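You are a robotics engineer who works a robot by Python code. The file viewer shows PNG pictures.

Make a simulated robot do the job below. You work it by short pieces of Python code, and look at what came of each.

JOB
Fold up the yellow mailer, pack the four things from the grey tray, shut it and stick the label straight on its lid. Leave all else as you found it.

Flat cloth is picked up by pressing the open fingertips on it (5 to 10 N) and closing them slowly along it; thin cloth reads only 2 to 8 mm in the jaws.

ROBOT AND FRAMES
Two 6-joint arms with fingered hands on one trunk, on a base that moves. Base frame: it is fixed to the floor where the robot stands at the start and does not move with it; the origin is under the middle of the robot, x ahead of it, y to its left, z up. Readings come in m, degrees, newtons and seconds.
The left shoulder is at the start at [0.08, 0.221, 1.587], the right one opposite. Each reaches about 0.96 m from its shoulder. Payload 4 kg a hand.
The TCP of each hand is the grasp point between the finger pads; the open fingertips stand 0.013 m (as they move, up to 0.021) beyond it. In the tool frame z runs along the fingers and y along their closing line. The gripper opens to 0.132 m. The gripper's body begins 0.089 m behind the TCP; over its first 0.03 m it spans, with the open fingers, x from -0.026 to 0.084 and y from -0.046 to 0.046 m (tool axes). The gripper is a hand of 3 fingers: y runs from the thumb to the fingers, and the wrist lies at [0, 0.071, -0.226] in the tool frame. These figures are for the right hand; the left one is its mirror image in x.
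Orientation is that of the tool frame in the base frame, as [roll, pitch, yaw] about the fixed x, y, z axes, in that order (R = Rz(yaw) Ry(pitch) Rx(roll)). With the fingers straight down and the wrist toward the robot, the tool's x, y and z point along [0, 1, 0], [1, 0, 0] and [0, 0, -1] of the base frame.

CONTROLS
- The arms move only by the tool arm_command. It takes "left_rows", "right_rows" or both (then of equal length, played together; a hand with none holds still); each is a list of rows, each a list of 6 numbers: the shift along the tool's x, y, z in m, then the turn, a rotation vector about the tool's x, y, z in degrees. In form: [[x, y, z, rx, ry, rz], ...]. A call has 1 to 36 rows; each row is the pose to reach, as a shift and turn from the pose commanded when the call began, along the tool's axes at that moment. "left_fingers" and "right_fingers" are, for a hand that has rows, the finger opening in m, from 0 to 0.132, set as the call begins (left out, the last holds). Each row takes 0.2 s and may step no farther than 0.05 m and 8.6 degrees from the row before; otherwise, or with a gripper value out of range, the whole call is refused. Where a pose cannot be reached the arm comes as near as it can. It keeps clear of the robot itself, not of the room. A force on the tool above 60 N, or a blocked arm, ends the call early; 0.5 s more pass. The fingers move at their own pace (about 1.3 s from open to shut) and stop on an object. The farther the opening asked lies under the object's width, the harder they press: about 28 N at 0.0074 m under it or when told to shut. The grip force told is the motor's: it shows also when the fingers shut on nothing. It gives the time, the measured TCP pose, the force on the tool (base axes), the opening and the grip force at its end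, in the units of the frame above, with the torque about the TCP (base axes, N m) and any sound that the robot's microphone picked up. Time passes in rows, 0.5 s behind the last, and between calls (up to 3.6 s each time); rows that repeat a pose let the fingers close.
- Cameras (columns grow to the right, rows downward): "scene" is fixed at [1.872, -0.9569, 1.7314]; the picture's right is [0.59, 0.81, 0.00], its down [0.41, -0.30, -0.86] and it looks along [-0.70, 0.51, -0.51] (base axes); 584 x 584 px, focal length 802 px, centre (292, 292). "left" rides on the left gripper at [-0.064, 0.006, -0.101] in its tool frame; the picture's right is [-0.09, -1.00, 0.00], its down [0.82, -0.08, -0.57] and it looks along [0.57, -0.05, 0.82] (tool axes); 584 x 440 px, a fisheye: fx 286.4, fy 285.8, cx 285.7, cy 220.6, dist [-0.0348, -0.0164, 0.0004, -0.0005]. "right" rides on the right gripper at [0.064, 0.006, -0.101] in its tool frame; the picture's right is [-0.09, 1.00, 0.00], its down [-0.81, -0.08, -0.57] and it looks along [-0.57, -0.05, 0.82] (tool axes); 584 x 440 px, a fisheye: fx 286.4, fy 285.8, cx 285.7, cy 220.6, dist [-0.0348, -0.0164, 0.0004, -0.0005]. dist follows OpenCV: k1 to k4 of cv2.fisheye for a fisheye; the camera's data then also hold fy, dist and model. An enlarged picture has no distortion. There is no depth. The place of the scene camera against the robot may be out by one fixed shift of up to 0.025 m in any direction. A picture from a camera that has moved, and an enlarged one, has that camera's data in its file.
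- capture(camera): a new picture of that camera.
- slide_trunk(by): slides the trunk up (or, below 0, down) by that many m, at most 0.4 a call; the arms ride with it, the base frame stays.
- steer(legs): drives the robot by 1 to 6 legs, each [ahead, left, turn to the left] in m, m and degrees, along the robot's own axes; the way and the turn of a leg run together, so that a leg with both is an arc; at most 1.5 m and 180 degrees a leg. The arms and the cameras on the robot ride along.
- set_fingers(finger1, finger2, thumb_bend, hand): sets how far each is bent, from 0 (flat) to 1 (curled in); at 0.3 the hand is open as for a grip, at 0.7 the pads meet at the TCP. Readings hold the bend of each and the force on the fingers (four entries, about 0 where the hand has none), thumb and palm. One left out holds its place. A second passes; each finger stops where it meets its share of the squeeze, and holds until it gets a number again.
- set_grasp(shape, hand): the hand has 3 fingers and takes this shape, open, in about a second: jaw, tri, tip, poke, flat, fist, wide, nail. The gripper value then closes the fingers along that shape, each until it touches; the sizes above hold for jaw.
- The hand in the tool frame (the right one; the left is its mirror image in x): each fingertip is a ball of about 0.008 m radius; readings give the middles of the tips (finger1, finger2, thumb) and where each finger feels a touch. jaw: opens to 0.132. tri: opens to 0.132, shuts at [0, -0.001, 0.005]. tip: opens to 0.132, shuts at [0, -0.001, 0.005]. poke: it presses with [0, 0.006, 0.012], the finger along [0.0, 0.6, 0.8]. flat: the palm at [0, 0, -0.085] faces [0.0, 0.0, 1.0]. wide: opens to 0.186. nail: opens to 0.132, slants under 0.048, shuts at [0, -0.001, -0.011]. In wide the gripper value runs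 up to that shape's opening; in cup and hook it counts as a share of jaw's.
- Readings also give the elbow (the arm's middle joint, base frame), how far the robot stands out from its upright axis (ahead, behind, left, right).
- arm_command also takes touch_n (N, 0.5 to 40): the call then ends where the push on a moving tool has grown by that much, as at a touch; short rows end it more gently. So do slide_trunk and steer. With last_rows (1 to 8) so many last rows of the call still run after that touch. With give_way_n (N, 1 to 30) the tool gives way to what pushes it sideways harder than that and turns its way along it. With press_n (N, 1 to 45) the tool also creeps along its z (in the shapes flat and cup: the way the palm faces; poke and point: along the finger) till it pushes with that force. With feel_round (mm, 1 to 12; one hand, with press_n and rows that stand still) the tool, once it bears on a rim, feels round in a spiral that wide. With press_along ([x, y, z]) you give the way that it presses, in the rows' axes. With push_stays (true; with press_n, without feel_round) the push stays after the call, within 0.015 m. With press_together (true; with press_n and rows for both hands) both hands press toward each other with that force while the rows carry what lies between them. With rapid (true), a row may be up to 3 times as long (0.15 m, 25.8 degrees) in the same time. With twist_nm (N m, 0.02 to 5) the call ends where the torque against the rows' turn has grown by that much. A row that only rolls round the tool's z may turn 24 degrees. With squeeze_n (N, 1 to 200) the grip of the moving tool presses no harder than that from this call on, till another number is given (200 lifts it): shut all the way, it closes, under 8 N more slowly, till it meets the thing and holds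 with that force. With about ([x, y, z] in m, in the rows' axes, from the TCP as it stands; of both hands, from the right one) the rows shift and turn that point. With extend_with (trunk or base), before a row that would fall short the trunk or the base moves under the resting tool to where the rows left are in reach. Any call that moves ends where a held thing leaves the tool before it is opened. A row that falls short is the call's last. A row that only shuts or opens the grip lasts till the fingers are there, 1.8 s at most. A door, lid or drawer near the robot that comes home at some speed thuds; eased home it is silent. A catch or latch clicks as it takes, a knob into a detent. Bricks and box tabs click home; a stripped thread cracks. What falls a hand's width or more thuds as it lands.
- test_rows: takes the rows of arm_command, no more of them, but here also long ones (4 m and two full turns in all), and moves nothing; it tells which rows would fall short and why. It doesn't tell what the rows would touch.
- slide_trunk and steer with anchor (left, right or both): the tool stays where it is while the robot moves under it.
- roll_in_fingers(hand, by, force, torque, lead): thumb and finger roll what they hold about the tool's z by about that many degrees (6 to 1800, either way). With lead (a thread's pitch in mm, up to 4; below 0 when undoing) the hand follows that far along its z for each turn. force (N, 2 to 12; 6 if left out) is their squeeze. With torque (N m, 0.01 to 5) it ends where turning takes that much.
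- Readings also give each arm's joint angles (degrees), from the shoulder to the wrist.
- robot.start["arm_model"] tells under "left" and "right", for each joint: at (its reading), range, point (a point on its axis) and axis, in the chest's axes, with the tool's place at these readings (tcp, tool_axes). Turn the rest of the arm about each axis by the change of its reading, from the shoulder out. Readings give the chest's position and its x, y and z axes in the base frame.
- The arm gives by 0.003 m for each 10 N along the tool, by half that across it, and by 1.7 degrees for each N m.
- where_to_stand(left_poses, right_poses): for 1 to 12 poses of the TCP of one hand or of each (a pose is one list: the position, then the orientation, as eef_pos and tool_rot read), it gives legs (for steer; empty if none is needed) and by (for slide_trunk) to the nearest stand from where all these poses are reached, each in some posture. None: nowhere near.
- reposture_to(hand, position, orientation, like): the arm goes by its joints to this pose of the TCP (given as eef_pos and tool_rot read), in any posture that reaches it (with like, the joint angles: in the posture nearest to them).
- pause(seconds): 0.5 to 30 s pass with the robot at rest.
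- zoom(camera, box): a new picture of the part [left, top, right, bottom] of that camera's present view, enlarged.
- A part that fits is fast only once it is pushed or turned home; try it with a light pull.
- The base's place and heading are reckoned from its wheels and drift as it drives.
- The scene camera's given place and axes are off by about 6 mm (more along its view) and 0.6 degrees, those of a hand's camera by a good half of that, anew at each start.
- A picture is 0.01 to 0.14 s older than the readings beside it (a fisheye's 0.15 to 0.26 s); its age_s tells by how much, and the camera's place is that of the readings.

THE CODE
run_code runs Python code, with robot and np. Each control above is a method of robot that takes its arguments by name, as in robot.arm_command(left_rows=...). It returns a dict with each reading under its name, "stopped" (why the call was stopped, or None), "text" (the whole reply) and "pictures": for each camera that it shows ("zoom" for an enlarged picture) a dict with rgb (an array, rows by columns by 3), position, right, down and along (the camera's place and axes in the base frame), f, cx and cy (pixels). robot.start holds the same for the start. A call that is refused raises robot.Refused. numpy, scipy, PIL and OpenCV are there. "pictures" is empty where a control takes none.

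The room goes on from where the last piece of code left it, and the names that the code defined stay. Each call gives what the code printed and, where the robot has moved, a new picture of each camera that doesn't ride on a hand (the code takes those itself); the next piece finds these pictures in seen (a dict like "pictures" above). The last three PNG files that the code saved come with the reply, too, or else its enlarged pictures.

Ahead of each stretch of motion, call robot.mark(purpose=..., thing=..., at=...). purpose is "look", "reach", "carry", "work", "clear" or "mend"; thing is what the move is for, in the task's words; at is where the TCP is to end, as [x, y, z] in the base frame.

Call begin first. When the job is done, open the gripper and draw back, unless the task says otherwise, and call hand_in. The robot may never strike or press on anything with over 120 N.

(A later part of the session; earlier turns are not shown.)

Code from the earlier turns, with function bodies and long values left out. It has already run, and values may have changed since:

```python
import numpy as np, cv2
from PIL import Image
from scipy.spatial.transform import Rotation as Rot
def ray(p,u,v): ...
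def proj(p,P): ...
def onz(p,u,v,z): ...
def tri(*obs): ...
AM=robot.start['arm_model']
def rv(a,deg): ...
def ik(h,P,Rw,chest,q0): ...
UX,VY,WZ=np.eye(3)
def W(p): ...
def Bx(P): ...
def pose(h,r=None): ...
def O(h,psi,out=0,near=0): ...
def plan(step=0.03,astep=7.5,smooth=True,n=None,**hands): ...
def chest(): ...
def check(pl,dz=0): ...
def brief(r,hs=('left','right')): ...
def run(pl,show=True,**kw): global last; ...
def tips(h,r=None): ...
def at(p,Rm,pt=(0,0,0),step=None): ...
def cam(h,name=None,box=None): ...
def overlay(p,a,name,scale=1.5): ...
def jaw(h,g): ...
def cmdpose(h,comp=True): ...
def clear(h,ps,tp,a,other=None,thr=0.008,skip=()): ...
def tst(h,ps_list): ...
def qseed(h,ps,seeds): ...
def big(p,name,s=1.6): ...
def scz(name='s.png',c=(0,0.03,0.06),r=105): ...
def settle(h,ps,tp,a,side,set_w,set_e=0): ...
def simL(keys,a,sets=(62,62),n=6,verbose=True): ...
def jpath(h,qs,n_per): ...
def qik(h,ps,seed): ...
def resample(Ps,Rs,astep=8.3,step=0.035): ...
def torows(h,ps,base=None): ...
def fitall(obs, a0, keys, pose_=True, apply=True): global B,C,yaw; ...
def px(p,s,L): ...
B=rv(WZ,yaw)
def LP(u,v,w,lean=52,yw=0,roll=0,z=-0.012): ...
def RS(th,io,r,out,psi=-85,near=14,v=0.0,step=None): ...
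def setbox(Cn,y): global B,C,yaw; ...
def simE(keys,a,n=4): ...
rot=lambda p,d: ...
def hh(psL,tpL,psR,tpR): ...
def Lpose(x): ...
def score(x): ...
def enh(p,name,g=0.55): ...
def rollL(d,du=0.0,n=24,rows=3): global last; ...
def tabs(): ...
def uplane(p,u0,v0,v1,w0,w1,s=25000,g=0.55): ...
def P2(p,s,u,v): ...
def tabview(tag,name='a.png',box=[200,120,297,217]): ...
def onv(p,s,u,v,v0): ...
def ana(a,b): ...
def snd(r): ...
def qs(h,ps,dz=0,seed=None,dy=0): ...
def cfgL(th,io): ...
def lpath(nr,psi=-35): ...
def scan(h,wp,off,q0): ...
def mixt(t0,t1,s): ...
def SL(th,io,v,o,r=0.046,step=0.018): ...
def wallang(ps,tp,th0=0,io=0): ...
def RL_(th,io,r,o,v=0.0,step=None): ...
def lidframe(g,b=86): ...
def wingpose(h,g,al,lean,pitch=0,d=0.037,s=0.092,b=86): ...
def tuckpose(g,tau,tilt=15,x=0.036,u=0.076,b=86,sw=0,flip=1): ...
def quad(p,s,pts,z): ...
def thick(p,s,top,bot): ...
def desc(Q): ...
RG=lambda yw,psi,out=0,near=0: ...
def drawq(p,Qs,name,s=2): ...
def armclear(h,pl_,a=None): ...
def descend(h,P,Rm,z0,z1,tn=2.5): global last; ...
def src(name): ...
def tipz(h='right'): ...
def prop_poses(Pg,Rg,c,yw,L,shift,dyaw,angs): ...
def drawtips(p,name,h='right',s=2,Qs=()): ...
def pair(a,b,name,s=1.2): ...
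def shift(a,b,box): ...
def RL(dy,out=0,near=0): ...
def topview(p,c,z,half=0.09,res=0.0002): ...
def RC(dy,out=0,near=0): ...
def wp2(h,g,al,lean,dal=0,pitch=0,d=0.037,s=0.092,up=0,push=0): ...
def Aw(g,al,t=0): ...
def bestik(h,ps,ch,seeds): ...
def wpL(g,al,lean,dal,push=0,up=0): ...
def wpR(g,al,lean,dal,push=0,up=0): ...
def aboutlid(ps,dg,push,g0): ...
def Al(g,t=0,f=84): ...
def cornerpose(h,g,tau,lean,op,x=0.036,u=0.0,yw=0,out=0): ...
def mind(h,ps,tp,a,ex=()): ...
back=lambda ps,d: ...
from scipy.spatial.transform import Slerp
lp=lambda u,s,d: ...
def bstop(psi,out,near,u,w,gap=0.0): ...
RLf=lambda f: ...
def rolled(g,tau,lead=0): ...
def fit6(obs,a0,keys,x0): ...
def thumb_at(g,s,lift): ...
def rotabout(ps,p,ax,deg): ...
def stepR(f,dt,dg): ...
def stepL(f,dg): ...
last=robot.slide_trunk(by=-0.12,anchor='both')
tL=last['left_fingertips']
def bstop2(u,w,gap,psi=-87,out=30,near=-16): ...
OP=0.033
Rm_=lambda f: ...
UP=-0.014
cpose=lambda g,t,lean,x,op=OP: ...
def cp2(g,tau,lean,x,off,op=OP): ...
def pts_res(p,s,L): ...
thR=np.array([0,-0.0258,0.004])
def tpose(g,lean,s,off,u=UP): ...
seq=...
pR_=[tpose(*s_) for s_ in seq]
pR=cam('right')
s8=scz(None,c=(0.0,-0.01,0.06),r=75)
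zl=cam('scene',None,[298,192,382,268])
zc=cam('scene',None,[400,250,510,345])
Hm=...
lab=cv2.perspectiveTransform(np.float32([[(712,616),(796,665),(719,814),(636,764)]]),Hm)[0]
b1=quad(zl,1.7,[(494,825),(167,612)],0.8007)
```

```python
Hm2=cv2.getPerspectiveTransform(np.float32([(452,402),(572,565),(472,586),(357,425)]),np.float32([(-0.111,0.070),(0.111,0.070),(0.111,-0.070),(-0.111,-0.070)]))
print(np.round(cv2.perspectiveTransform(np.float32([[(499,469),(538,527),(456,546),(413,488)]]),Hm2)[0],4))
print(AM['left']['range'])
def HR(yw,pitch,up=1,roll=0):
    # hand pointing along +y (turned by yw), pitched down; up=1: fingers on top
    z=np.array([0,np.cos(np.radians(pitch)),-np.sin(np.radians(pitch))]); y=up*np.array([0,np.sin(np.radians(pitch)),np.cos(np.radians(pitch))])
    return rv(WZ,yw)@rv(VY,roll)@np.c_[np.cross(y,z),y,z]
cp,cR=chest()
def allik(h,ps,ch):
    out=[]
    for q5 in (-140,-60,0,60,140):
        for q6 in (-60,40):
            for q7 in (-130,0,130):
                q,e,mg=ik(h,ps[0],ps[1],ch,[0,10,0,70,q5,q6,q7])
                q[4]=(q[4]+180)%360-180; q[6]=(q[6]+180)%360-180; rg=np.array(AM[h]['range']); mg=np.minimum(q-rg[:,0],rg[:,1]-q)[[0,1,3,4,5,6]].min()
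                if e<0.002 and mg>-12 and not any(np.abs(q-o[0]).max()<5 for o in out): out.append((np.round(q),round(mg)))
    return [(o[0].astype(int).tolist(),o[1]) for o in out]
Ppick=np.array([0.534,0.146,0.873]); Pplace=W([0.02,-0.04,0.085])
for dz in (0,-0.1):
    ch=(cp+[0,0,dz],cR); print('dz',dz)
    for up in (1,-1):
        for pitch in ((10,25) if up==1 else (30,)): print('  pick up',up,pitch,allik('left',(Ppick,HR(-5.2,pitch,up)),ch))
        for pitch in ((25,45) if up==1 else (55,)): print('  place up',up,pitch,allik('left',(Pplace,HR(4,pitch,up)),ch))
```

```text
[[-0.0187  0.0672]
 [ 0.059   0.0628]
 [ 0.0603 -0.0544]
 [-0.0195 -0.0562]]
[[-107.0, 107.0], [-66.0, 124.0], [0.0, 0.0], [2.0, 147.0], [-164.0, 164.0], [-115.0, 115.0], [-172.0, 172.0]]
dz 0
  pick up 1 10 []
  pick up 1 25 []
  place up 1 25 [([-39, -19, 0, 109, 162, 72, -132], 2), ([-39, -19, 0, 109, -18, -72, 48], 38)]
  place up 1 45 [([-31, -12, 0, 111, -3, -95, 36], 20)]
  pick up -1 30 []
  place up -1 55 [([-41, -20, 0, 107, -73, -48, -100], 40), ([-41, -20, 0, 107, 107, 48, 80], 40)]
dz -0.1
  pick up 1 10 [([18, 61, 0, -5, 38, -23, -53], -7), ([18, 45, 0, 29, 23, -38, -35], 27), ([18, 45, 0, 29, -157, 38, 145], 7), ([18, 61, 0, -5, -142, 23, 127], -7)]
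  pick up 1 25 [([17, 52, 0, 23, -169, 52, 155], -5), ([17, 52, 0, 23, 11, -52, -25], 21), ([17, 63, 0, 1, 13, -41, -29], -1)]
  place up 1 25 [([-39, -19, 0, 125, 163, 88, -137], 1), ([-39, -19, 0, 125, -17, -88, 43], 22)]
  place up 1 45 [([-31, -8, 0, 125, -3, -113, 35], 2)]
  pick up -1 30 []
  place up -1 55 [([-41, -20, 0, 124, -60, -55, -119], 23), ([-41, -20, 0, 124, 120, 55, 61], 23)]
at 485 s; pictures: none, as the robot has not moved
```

```python
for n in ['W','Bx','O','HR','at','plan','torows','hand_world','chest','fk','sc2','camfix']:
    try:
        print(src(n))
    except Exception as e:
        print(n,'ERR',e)
print(last['text'])
p=cam('scene'); big(p,'s.png',1.6)
uv=proj(p,[0.54,0.19,0.873]); u,v=int(uv[0]),int(uv[1]); print(u,v)
pz=cam('scene','z.png',[u-50,v-50,u+50,v+50])
scz('b.png',r=100)
```

```text
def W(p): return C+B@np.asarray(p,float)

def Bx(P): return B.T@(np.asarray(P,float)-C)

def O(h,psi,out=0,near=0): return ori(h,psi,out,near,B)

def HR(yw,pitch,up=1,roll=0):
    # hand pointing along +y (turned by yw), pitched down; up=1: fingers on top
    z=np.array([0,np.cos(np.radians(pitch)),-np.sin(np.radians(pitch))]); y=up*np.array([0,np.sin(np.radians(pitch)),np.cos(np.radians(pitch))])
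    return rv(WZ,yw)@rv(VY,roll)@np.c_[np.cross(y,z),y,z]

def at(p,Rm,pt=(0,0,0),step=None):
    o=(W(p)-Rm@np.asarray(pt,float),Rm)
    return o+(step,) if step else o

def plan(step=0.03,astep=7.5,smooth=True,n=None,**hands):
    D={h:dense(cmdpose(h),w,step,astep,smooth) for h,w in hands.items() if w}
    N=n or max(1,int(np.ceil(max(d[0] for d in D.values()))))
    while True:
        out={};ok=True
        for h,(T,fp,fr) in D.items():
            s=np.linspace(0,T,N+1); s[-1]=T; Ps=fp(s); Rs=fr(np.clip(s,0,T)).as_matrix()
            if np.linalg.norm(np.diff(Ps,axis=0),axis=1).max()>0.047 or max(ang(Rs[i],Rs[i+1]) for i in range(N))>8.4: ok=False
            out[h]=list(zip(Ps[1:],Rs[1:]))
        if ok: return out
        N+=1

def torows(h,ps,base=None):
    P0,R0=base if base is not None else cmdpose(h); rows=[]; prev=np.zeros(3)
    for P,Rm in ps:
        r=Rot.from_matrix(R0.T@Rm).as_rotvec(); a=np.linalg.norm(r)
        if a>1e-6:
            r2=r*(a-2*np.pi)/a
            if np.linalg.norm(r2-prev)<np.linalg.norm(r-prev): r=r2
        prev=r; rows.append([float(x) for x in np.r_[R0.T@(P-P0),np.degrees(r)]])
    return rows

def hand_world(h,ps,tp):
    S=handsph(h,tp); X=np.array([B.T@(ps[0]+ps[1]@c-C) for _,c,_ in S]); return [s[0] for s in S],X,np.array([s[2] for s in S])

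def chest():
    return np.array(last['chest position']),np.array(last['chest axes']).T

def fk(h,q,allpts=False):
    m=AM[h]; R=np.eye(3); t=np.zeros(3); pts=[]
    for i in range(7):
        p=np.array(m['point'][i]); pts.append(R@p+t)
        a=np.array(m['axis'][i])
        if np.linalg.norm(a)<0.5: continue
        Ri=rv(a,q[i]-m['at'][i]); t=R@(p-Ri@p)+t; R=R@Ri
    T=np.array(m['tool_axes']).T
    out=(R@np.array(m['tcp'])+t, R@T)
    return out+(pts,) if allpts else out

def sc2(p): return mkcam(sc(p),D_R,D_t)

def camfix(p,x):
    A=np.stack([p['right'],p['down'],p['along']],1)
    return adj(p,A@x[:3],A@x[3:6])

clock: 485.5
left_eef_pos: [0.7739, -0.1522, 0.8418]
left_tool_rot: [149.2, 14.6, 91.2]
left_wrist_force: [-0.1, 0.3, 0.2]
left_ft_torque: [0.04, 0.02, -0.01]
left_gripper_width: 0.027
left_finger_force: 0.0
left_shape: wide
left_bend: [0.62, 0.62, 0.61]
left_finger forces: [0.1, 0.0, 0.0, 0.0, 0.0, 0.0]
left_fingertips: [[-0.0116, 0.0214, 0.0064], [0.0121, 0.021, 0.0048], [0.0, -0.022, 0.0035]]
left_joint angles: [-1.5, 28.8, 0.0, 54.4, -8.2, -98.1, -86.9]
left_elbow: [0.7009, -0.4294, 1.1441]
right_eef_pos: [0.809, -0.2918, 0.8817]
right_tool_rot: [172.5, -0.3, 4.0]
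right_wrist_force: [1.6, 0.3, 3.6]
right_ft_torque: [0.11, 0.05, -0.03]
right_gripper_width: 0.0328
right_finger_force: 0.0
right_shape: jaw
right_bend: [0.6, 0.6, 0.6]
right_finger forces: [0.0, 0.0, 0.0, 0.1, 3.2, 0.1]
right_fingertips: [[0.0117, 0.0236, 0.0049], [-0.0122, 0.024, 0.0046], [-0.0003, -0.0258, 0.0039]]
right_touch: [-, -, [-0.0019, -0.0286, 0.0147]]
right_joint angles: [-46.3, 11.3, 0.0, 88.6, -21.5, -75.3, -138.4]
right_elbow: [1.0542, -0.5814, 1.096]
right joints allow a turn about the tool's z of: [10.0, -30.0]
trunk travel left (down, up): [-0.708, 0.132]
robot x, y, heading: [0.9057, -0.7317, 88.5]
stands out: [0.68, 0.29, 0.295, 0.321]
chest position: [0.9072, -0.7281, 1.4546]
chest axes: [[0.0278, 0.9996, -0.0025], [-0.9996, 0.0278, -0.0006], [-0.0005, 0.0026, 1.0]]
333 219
at 485 s; pictures: s.png, z.png, b.png
```

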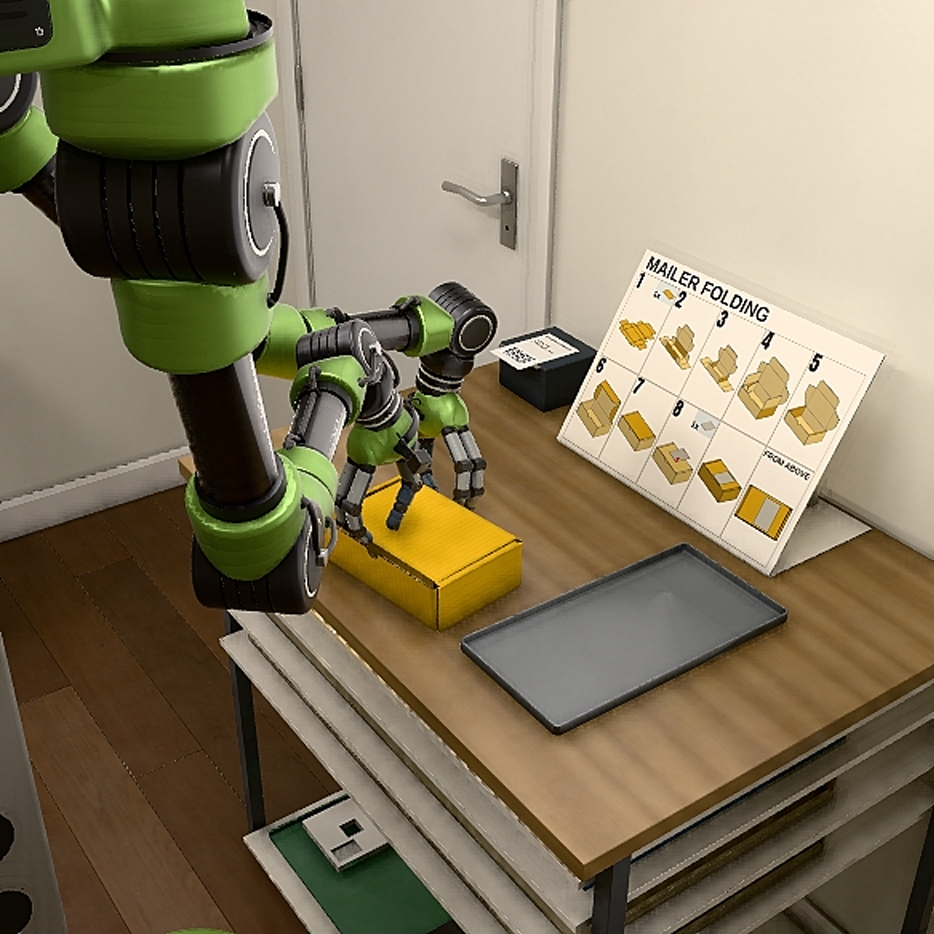

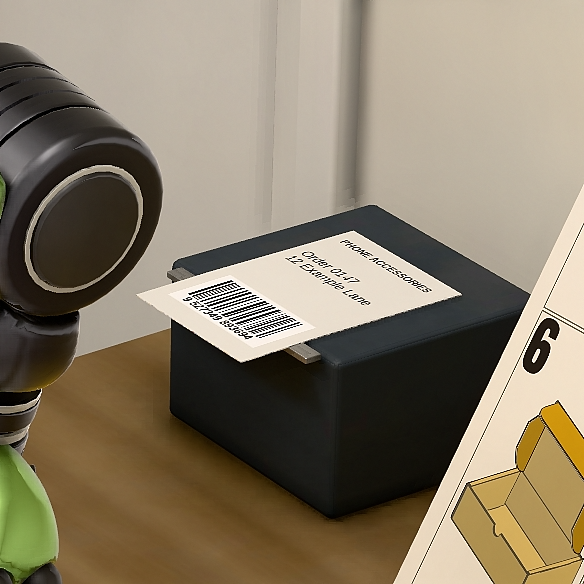

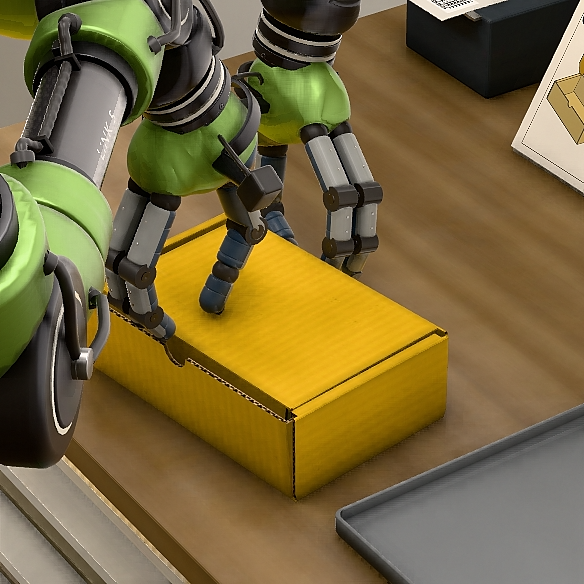

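```python
pc=cam('scene','c.png',[400,245,500,345])
pc2=cam('scene','c2.png',[445,275,505,335])
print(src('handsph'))
```

```text
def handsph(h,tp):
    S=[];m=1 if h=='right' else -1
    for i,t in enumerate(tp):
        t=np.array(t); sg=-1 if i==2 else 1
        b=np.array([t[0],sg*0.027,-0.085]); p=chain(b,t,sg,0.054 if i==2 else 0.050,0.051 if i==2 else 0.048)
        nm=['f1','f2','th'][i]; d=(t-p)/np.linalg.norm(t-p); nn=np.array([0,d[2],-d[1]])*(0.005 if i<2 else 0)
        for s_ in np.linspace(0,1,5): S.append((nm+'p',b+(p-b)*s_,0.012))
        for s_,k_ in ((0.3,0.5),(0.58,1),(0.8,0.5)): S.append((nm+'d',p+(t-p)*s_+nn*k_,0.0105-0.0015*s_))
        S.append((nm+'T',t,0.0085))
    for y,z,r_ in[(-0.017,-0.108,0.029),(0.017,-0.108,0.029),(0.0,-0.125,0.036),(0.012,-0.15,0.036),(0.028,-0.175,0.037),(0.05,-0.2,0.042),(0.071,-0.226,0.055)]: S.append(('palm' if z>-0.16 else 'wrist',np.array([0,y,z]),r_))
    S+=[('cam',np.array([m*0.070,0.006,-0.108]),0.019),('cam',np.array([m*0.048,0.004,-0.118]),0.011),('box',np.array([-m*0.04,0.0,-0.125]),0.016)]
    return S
at 485 s; pictures: c.png, c2.png
```

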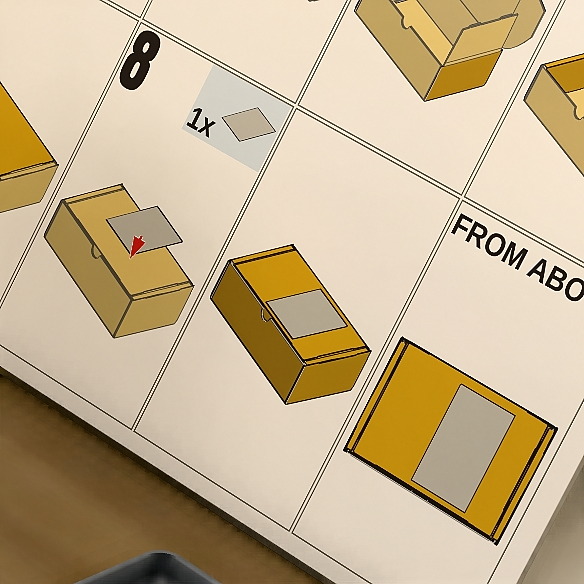

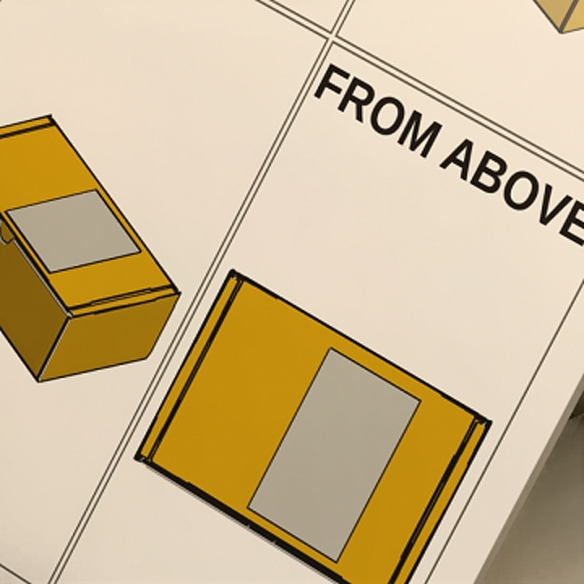

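```python
cp,cR=chest()
Ppick=np.array([0.534,0.141,0.873])
for dz in (0,-0.06,-0.10,-0.14):
    print(dz,[ (pt,qs('left',(Ppick,HR(-5.2,pt)),dz,seed=[18,45,0,29,23,-38,-35])) for pt in (5,12,20)])
for dz in (-0.06,-0.10,-0.14):
    print('place',dz,[(pt,qs('left',(W([0.02,-0.045,0.10]),HR(4,pt)),dz,seed=[-39,-19,0,125,-17,-88,43])) for pt in (15,25,35)])
for psi,out,near in [(0,0,0),(0,20,0),(0,30,0),(45,20,0),(90,20,0),(90,0,0),(90,30,0),(60,0,0)]:
    Rm=O('right',psi,out,near)
    print(psi,out,near,np.round(B.T@Rm,2).T.tolist(),[qs('right',(W([0.02,0.04,0.08]),Rm),dz) for dz in (-0.10,)])
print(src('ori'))
```

```text
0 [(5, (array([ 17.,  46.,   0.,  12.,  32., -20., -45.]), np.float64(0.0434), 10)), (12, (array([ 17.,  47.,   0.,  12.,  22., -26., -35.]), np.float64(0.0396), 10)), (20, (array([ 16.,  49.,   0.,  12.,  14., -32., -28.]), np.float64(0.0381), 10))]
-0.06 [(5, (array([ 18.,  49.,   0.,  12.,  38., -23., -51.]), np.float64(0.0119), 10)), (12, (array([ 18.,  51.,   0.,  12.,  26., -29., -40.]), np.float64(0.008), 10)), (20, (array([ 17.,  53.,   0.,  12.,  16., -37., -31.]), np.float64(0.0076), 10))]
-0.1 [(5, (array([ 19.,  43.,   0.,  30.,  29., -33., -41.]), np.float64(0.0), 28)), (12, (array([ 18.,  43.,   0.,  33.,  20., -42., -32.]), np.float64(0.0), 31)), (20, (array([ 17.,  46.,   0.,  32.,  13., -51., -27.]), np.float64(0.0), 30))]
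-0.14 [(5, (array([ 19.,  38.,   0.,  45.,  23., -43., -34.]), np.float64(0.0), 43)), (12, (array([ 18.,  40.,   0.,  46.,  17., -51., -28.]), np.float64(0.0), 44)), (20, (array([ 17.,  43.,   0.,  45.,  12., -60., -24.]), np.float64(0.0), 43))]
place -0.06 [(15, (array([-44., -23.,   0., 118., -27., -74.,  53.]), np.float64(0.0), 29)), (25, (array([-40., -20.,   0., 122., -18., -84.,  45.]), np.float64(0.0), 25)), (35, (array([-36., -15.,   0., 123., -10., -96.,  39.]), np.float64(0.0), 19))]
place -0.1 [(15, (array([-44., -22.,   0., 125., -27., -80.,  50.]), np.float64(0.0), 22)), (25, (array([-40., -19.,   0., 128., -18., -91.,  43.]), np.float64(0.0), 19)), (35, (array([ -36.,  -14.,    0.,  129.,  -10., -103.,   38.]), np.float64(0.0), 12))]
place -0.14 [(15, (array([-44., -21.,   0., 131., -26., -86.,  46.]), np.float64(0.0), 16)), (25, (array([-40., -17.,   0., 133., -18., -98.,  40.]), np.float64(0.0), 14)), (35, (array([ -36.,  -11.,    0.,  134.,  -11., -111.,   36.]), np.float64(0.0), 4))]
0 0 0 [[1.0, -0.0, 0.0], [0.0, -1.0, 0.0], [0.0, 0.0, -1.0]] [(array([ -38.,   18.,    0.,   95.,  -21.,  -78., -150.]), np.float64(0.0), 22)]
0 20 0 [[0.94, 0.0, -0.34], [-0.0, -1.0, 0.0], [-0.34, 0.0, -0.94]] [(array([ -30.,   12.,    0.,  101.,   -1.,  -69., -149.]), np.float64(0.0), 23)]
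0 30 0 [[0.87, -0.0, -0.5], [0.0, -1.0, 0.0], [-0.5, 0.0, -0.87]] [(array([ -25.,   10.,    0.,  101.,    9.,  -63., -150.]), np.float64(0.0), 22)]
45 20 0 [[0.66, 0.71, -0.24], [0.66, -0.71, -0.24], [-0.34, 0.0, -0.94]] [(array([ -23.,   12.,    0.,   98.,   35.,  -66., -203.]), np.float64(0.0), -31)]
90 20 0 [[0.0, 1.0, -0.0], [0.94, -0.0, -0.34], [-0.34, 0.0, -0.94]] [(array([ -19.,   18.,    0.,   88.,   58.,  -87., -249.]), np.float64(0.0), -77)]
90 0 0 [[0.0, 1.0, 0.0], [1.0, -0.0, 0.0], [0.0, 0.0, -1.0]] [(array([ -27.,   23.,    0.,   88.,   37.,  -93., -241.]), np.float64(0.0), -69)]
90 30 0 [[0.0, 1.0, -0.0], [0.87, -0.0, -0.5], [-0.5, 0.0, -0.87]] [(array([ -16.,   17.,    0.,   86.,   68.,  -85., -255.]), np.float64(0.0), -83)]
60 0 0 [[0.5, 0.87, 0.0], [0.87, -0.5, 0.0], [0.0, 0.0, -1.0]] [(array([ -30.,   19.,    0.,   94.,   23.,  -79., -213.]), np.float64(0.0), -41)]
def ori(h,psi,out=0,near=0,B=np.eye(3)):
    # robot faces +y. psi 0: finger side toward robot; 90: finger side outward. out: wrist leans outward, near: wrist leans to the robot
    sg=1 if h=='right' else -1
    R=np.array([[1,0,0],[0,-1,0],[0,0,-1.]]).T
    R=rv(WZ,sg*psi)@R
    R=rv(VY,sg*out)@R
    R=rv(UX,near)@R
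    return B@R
at 485 s; pictures: none, as the robot has not moved
```

```python
RL=HR(-5.2,10); dirL=rv(WZ,-5.2)@np.array([0,1,0.])
Pl,Rl=pose('left'); Pr,Rr=cmdpose('right')
pre=Ppick-0.05*dirL+[0,0,0.10]
sl=Slerp([0,1],Rot.from_matrix([Rl,RL]))
wl=[(Pl+B@np.array([-0.004,0.012,0.035]),Rl),(Pl+B@np.array([-0.03,0.03,0.10]),sl(0.15).as_matrix()),(np.array([0.62,-0.035,0.985]),sl(0.65).as_matrix()),(pre,RL)]
Rw=O('right',0,5,-5)
wr=[(Pr+[0,0,0.03],Rr),(W([0.03,0.02,0.18]),Rr),(W([0.075,0.085,0.23]),Rw)]
pl=plan(left=wl,right=wr,step=0.035)
check(pl)
A=Al(91,92,86)
for i,(a_,b_) in enumerate(zip(pl['left'],pl['right'])):
    print(i,np.round(a_[0],3),np.round(Bx(b_[0]),3),clear('left',a_,jaw('left',0.027),A,other=('right',b_,jaw('right',0.02))))
print(armclear('left',pl['left'],A))
```

```text
left rows 15 err 0.0 min margin (5, array([   4.,   26.,    0.,   75.,   -3., -110.,  -82.])) end [ 20.  30.   0.  55.  20. -49. -32.]
right rows 15 err 0.0 min margin (13, array([ -27.,   25.,    0.,   95.,   -8.,  -85., -159.])) end [ -27.   25.    0.   95.   -8.  -85. -159.]
every row is in reach
left fingertips at the last pose, as now bent (base frame): [[0.542, 0.098, 0.994], [0.518, 0.099, 0.994], [0.53, 0.09, 0.952]]
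right fingertips at the last pose, as now bent (base frame): [[0.903, -0.175, 1.032], [0.879, -0.177, 1.034], [0.888, -0.126, 1.03]]
0 [ 0.77  -0.141  0.874] [-0.015 -0.05   0.093] 
1 [ 0.76  -0.134  0.909] [-0.015 -0.05   0.107] 
2 [ 0.745 -0.126  0.938] [-0.013 -0.048  0.12 ] 
3 [ 0.73  -0.117  0.95 ] [-0.009 -0.04   0.131] 
4 [ 0.714 -0.107  0.96 ] [-0.002 -0.03   0.142] 
5 [ 0.697 -0.095  0.969] [ 0.005 -0.018  0.152] 
6 [ 0.678 -0.083  0.975] [ 0.014 -0.005  0.161] 
7 [ 0.66  -0.069  0.98 ] [0.022 0.008 0.171] 
8 [ 0.641 -0.054  0.984] [0.03 0.02 0.18] 
9 [ 0.623 -0.038  0.985] [0.037 0.03  0.189] 
10 [ 0.605 -0.018  0.985] [0.044 0.041 0.198] 
11 [0.586 0.005 0.984] [0.052 0.052 0.206] 
12 [0.567 0.031 0.982] [0.059 0.063 0.214] 
13 [0.549 0.06  0.978] [0.067 0.074 0.222] 
14 [0.529 0.091 0.973] [0.075 0.085 0.23 ] 
[189, 212, 218, 221, 223, 226, 229, 231, 232, 232, 231, 229, 228, 228, 232]
at 485 s; pictures: scene
```

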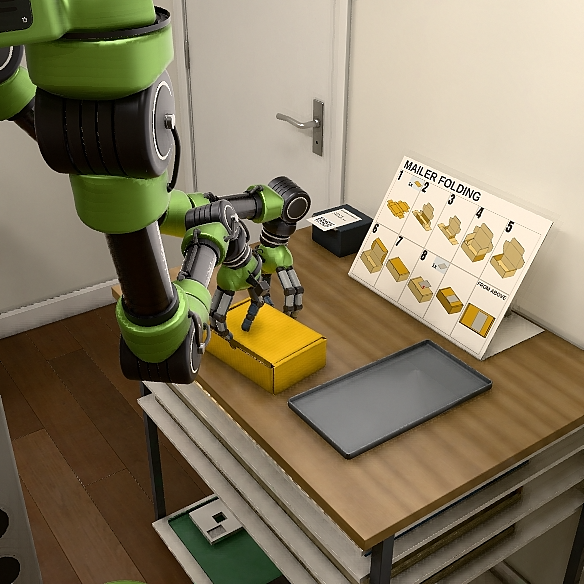

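```python
wl=[(Pl+B@np.array([-0.004,0.012,0.035]),sl(0.04).as_matrix()),(Pl+B@np.array([-0.03,0.03,0.09]),sl(0.25).as_matrix()),(np.array([0.62,-0.035,0.975]),sl(0.7).as_matrix()),(pre,RL)]
pl=plan(left=wl,right=wr,step=0.035)
check(pl)
print([clear('left',a_,jaw('left',0.027),A,other=('right',b_,jaw('right',0.033)),thr=0.012) for a_,b_ in zip(pl['left'],pl['right'])][:5])
robot.mark(purpose='reach',thing='label',at=[float(x) for x in pre])
last=run(pl)
scz('b.png',r=80)
pL1=cam('left'); big(pL1,'l.png',1.8)
pR1=cam('right'); overlay(pR1,A,'r.png',1.8)
```

```text
left rows 15 err 0.0 min margin (9, array([   6.,   20.,    0.,   82.,    1., -106.,  -73.])) end [ 20.  30.   0.  55.  20. -49. -32.]
right rows 15 err 0.0 min margin (13, array([ -27.,   25.,    0.,   95.,   -8.,  -85., -159.])) end [ -27.   25.    0.   95.   -8.  -85. -159.]
every row is in reach
left fingertips at the last pose, as now bent (base frame): [[0.542, 0.098, 0.994], [0.518, 0.099, 0.994], [0.53, 0.09, 0.952]]
right fingertips at the last pose, as now bent (base frame): [[0.903, -0.175, 1.032], [0.879, -0.177, 1.034], [0.888, -0.126, 1.03]]
['', '', '', '', '']
left tcp [-0.2685  0.3515  0.1692] F [0.3341 0.4779 0.3   ] w 0.027 ff [0.0, 0.1, 0.0, 0.1, 0.1, 0.1]
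right tcp [0.0756 0.0832 0.2302] F [ 0.413   0.1716 -0.7   ] w 0.0343 ff [0.0, 0.1, 0.0, 0.1, 0.0, 0.0]
t 489.8 stopped None ["left joints allow a turn about the tool's z of: [130.0, -80.0]", "right joints allow a turn about the tool's z of: [70.0, -10.0]"]
at 490 s; pictures: scene, b.png, l.png, r.png
```

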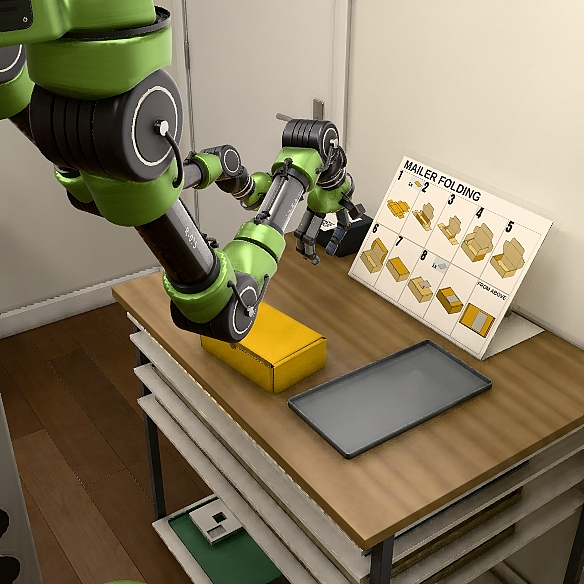

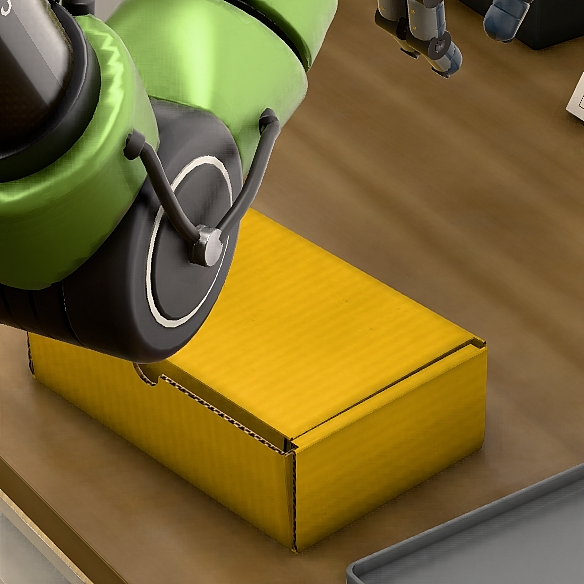

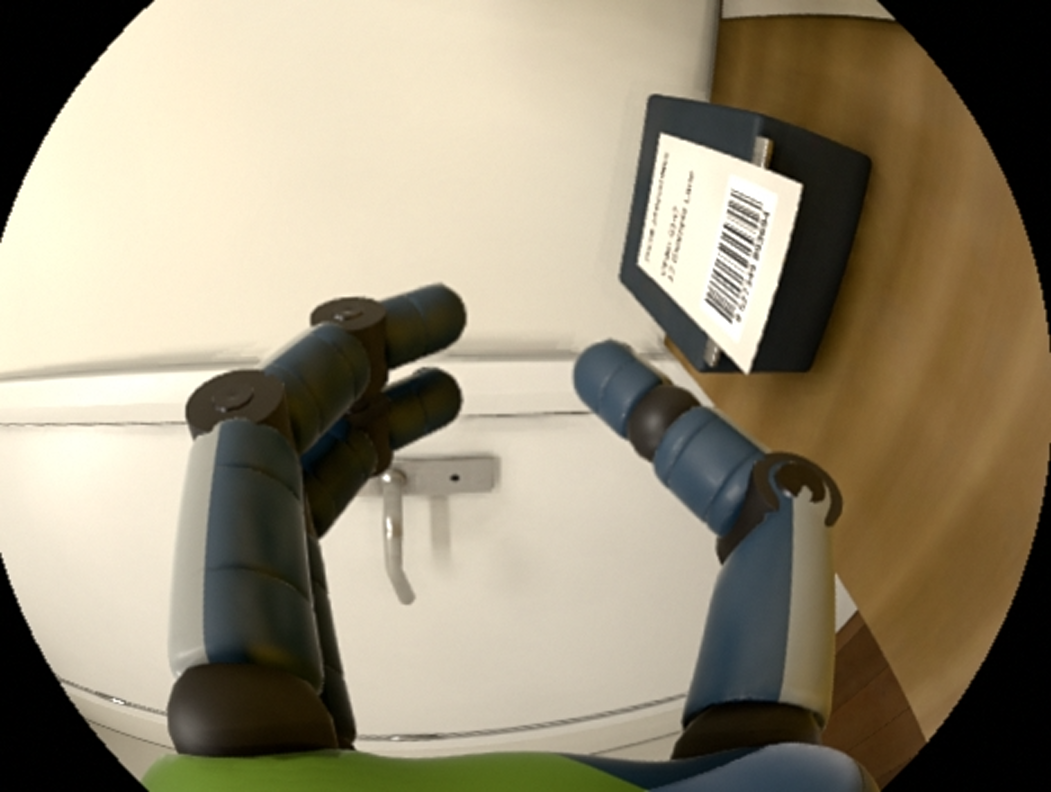

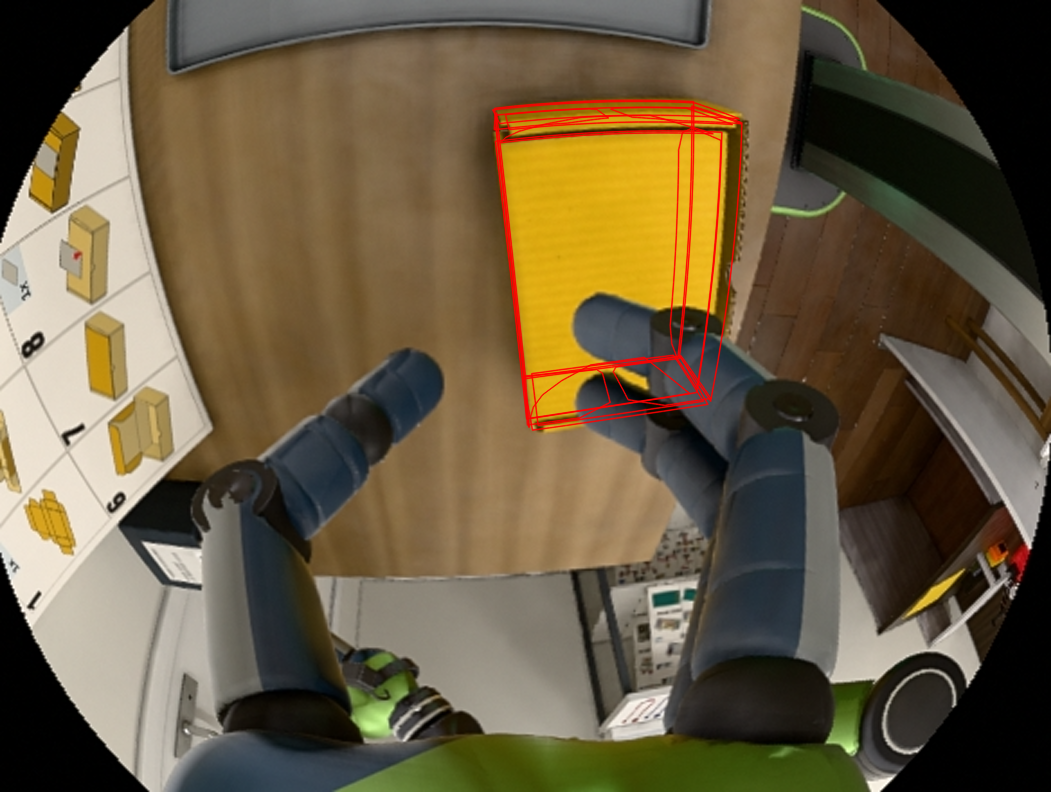

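```python
pLz=cam('left','lz.png',[320,55,490,225])
Xs=[]
for (a,b),(c,d) in zip([(136,293),(241,363),(462,294),(353,231)],[(749,374),(803,185),(662,133),(638,261)]):
    X,r_=tri((pz,a,b),(pL1,(c+0.5)/1.8-0.5,(d+0.5)/1.8-0.5)); Xs.append(X); print(np.round(X,4),np.round(r_,4))
Xs=np.array(Xs); print(np.linalg.norm(Xs-np.roll(Xs,1,0),axis=1))
```

```text
[0.5142 0.1207 0.8824] [0.0027 0.0027]
[0.5857 0.1184 0.8787] [0.0021 0.0021]
[0.5945 0.2343 0.8783] [0.003 0.003]
[0.5209 0.2385 0.8798] [0.0027 0.0027]
[0.118  0.0716 0.1162 0.0737]
at 490 s; pictures: lz.png
```

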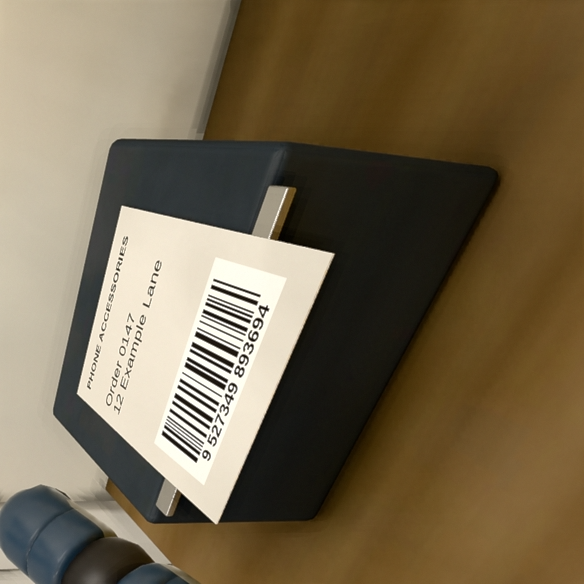

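```python
lab1=[(219,524),(335,253),(121,206),(77,392)]
for z in (0.870,0.873,0.876,0.879):
    Q=np.array([onz(pLz,u,v,z) for u,v in lab1]); print(z,np.round(Q[:,:2],4).tolist(),np.round(np.linalg.norm(Q-np.roll(Q,1,0),axis=1),4))
f1=onz(pLz,501,174,0.802); f2=onz(pLz,316,520,0.802); print(f1,f2)
o,d=ray(pLz,290,141); t=((f1-o)[:2]@d[:2])/(d[:2]@d[:2]); print('top corner',o+t*d)
print('scene foot',onz(pz,333,519,0.802),onz(pz,170,414,0.802))
print(pLz['position'])
```

```text
0.87 [[0.5071, 0.1305], [0.5853, 0.1248], [0.5948, 0.2457], [0.5163, 0.2519]] [0.1218 0.0784 0.1213 0.0787]
0.873 [[0.509, 0.1271], [0.5854, 0.1215], [0.5946, 0.2396], [0.518, 0.2456]] [0.1189 0.0766 0.1184 0.0769]
0.876 [[0.5108, 0.1236], [0.5854, 0.1182], [0.5944, 0.2334], [0.5196, 0.2393]] [0.116  0.0747 0.1156 0.075 ]
0.879 [[0.5127, 0.1202], [0.5854, 0.1148], [0.5942, 0.2272], [0.5213, 0.233]] [0.1132 0.0729 0.1127 0.0732]
[0.6082 0.1508 0.802 ] [0.4926 0.1592 0.802 ]
top corner [0.6097 0.1506 0.8728]
scene foot [0.6027 0.1592 0.802 ] [0.4856 0.1673 0.802 ]
[ 0.5864 -0.0163  0.9974]
at 490 s; pictures: none, as the robot has not moved
```

```python
robot.mark(purpose='reach',thing='label',at=[0.529,0.091,0.873])
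last=robot.slide_trunk(by=-0.10); brief(last); print(pose('left')[0],last['chest position'])
pL2=cam('left'); big(pL2,'l.png',1.8)
pR2=cam('right'); overlay(pR2,A,'r.png',1.8)
```

```text
left tcp [-0.2694  0.3503  0.0707] F [0.805 0.044 0.   ] w 0.027 ff [0.0, 0.1, 0.0, 0.1, 0.0, 0.1]
right tcp [0.0753 0.0836 0.1324] F [-0.2783  0.3202 -0.1   ] w 0.0343 ff [0.0, 0.0, 0.0, 0.0, 0.0, 0.0]
t 491.7 stopped None []
[0.5268 0.0902 0.8744] [0.9067, -0.7284, 1.3561]
at 492 s; pictures: scene, l.png, r.png
```

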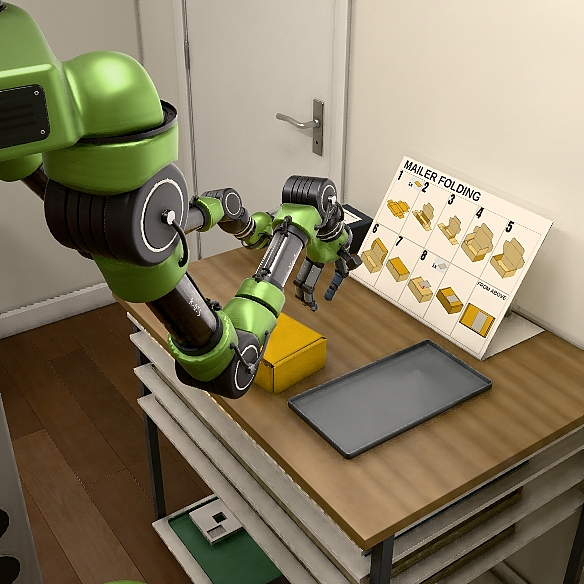

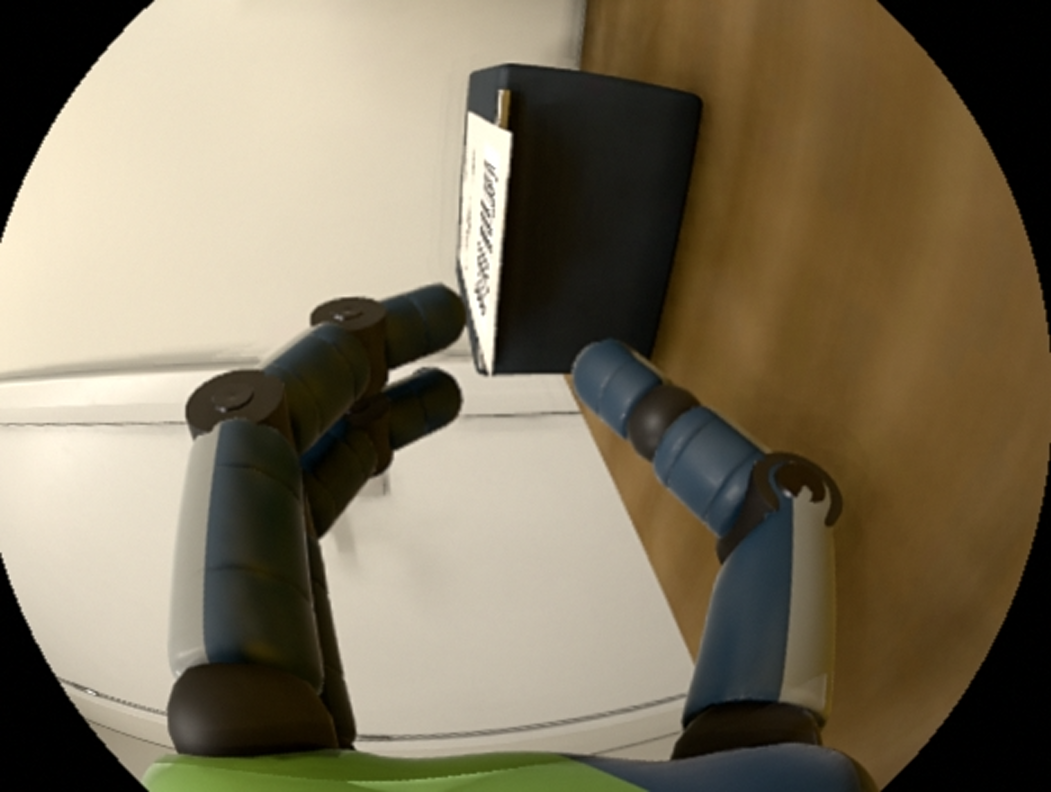

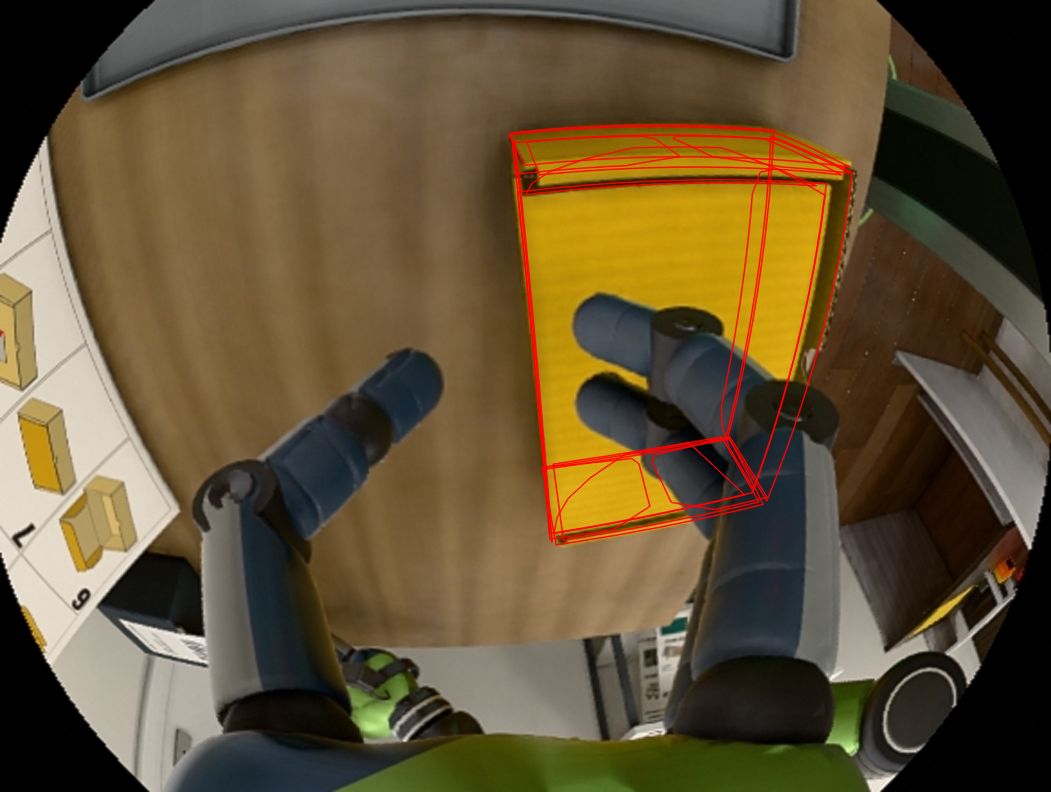

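```python
pLz2=cam('left','lz2.png',[190,45,370,225])
Pl,Rl=pose('left')
im=pLz2['rgb'].copy()
for t in last['left_fingertips']:
    c=Pl+Rl@np.array(t); uv=proj(pLz2,c); r_=pLz2['f']*0.008/((c-pLz2['position'])@pLz2['along']); cv2.circle(im,(int(uv[0]),int(uv[1])),int(r_),(255,0,0),1)
Image.fromarray(im).save('lz2.png')
for (a,b),(c,d) in zip(lab1,[(491,374),(512,132),(468,111),(459,259)]):
    X,r_=tri((pLz,a,b),(pL2,(c+0.5)/1.8-0.5,(d+0.5)/1.8-0.5)); print(np.round(X,4),np.round(r_,4))
for (a,b),(c,d) in zip([(297,187),(501,174)],[(511,90),(703,96)]):
    X,r_=tri((pLz,a,b),(pL2,(c+0.5)/1.8-0.5,(d+0.5)/1.8-0.5)); print('bar/foot',np.round(X,4),np.round(r_,4))
```

```text
[0.5097 0.125  0.8747] [0.0004 0.0004]
[0.5844 0.1199 0.8744] [0.0009 0.0009]
[0.5934 0.2334 0.876 ] [0.001 0.001]
[0.5177 0.239  0.8759] [0.0019 0.0019]
bar/foot [0.5983 0.144  0.8715] [0.0011 0.0011]
bar/foot [0.6078 0.1509 0.8019] [0.0004 0.0004]
at 492 s; pictures: lz2.png
```

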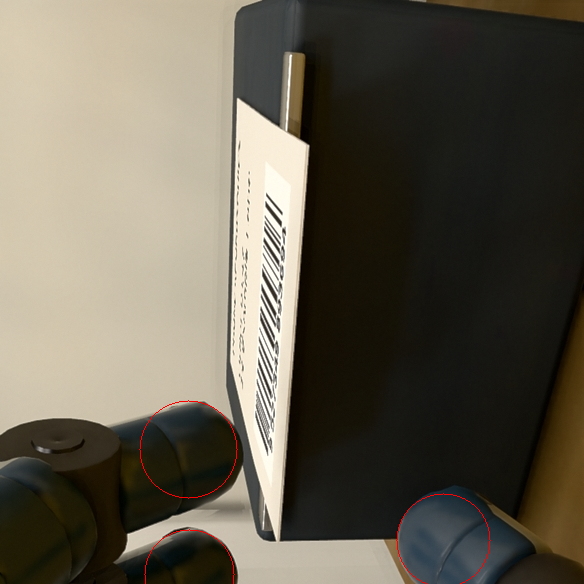

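```python
RL=HR(-4.2,9); dirL=rv(WZ,-4.2)@np.array([0,1,0.])
Ppick=np.array([0.5465,0.1225,0.8755])+0.0065*dirL
pl=plan(left=[(Ppick-0.018*dirL,RL),(Ppick,RL)],step=0.014)
check(pl)
robot.mark(purpose='reach',thing='label',at=[float(x) for x in Ppick])
last=run(pl); print(pose('left'))
pL3=cam('left'); big(pL3,'l.png',1.8)
pLz3=cam('left','lz3.png',[190,90,370,270])
```

```text
left rows 4 err 0.0 min margin (41, array([ 17.,  37.,   0.,  43.,  19., -42., -30.])) end [ 17.  37.   0.  43.  19. -42. -30.]
every row is in reach
left fingertips at the last pose, as now bent (base frame): [[0.56, 0.138, 0.896], [0.536, 0.138, 0.896], [0.547, 0.13, 0.853]]
left tcp [-0.2469  0.3876  0.0706] F [ 0.3711 -0.4269 -0.1   ] w 0.027 ff [0.0, 0.0, 0.0, 0.1, 0.0, 0.0]
t 493.5 stopped None ["left joints allow a turn about the tool's z of: [110.0, -50.0]"]
(array([0.5467, 0.1289, 0.8743]), array([[-0.9976,  0.0094,  0.0691],
       [ 0.0698,  0.1596,  0.9847],
       [-0.0017,  0.9871, -0.1599]]))
at 493 s; pictures: scene, l.png, lz3.png
```

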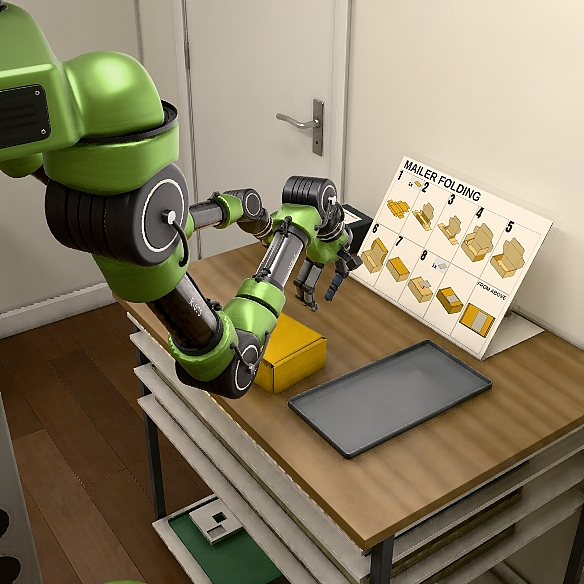

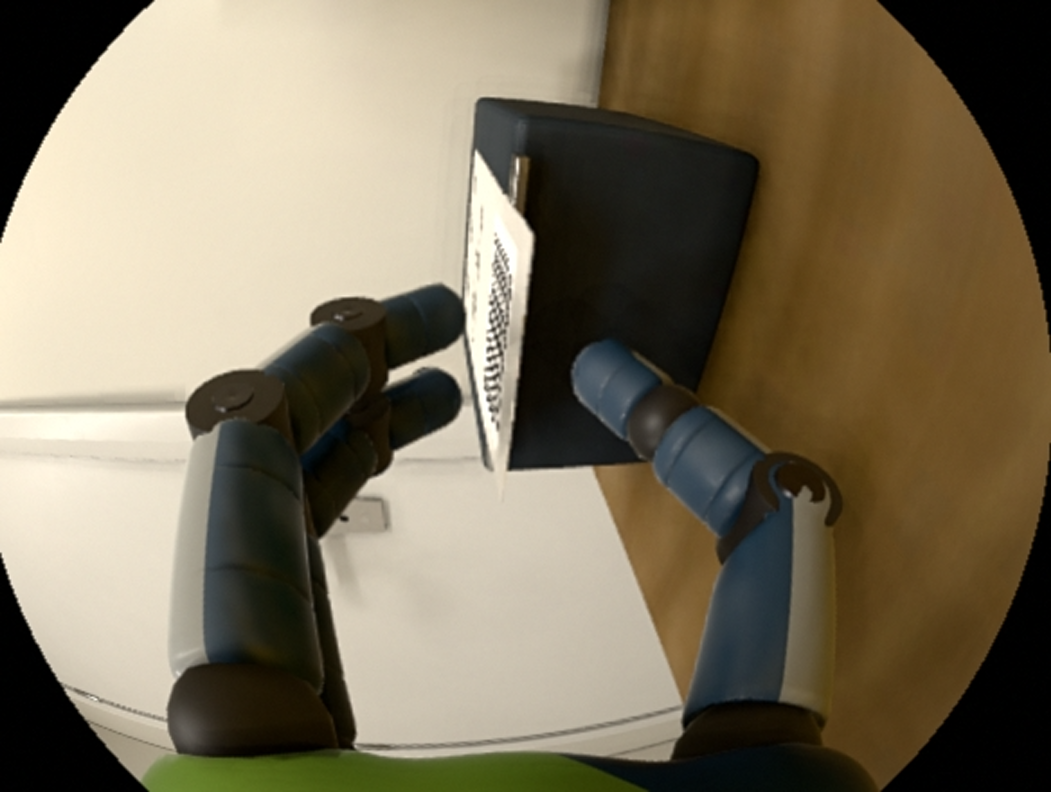

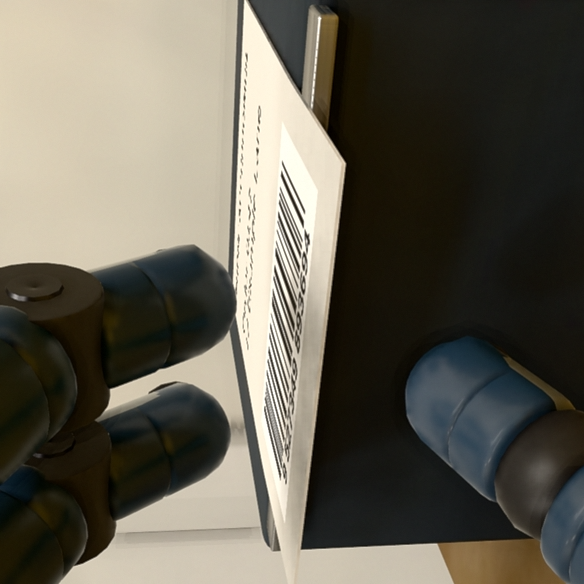

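```python
Pl,Rl=pose('left')
for (a,b),(c,d) in zip(lab1[:3],[(501,501),(535,237),(475,149)]):
    X,r_=tri((pLz,a,b),(pL3,(c+0.5)/1.8-0.5,(d+0.5)/1.8-0.5)); print(np.round(X,4),np.round(r_,4),'tool',np.round(Rl.T@(X-Pl),4))
X,r_=tri((pLz2,309,146),(pLz3,346,163)); print(np.round(X,4),np.round(r_,4),np.round(Rl.T@(X-Pl),4))
X,r_=tri((pLz2,305,54),(pLz3,337,12)); print('bar',np.round(X,4),np.round(r_,4),np.round(Rl.T@(X-Pl),4))
```

```text
[0.5112 0.1231 0.8765] [0. 0.] tool [ 0.0351  0.0009 -0.0085]
[0.5845 0.1175 0.8761] [0.0009 0.0009] tool [-0.0385  0.0003 -0.0089]
[0.5937 0.2307 0.8771] [0.0006 0.0006] tool [-0.0398  0.0195  0.103 ]
[0.5827 0.123  0.874 ] [0.0004 0.0004] [-0.0363 -0.0009 -0.0033]
bar [0.5972 0.1502 0.8711] [0.0005 0.0005] [-0.0489  0.0007  0.025 ]
at 493 s; pictures: none, as the robot has not moved
```

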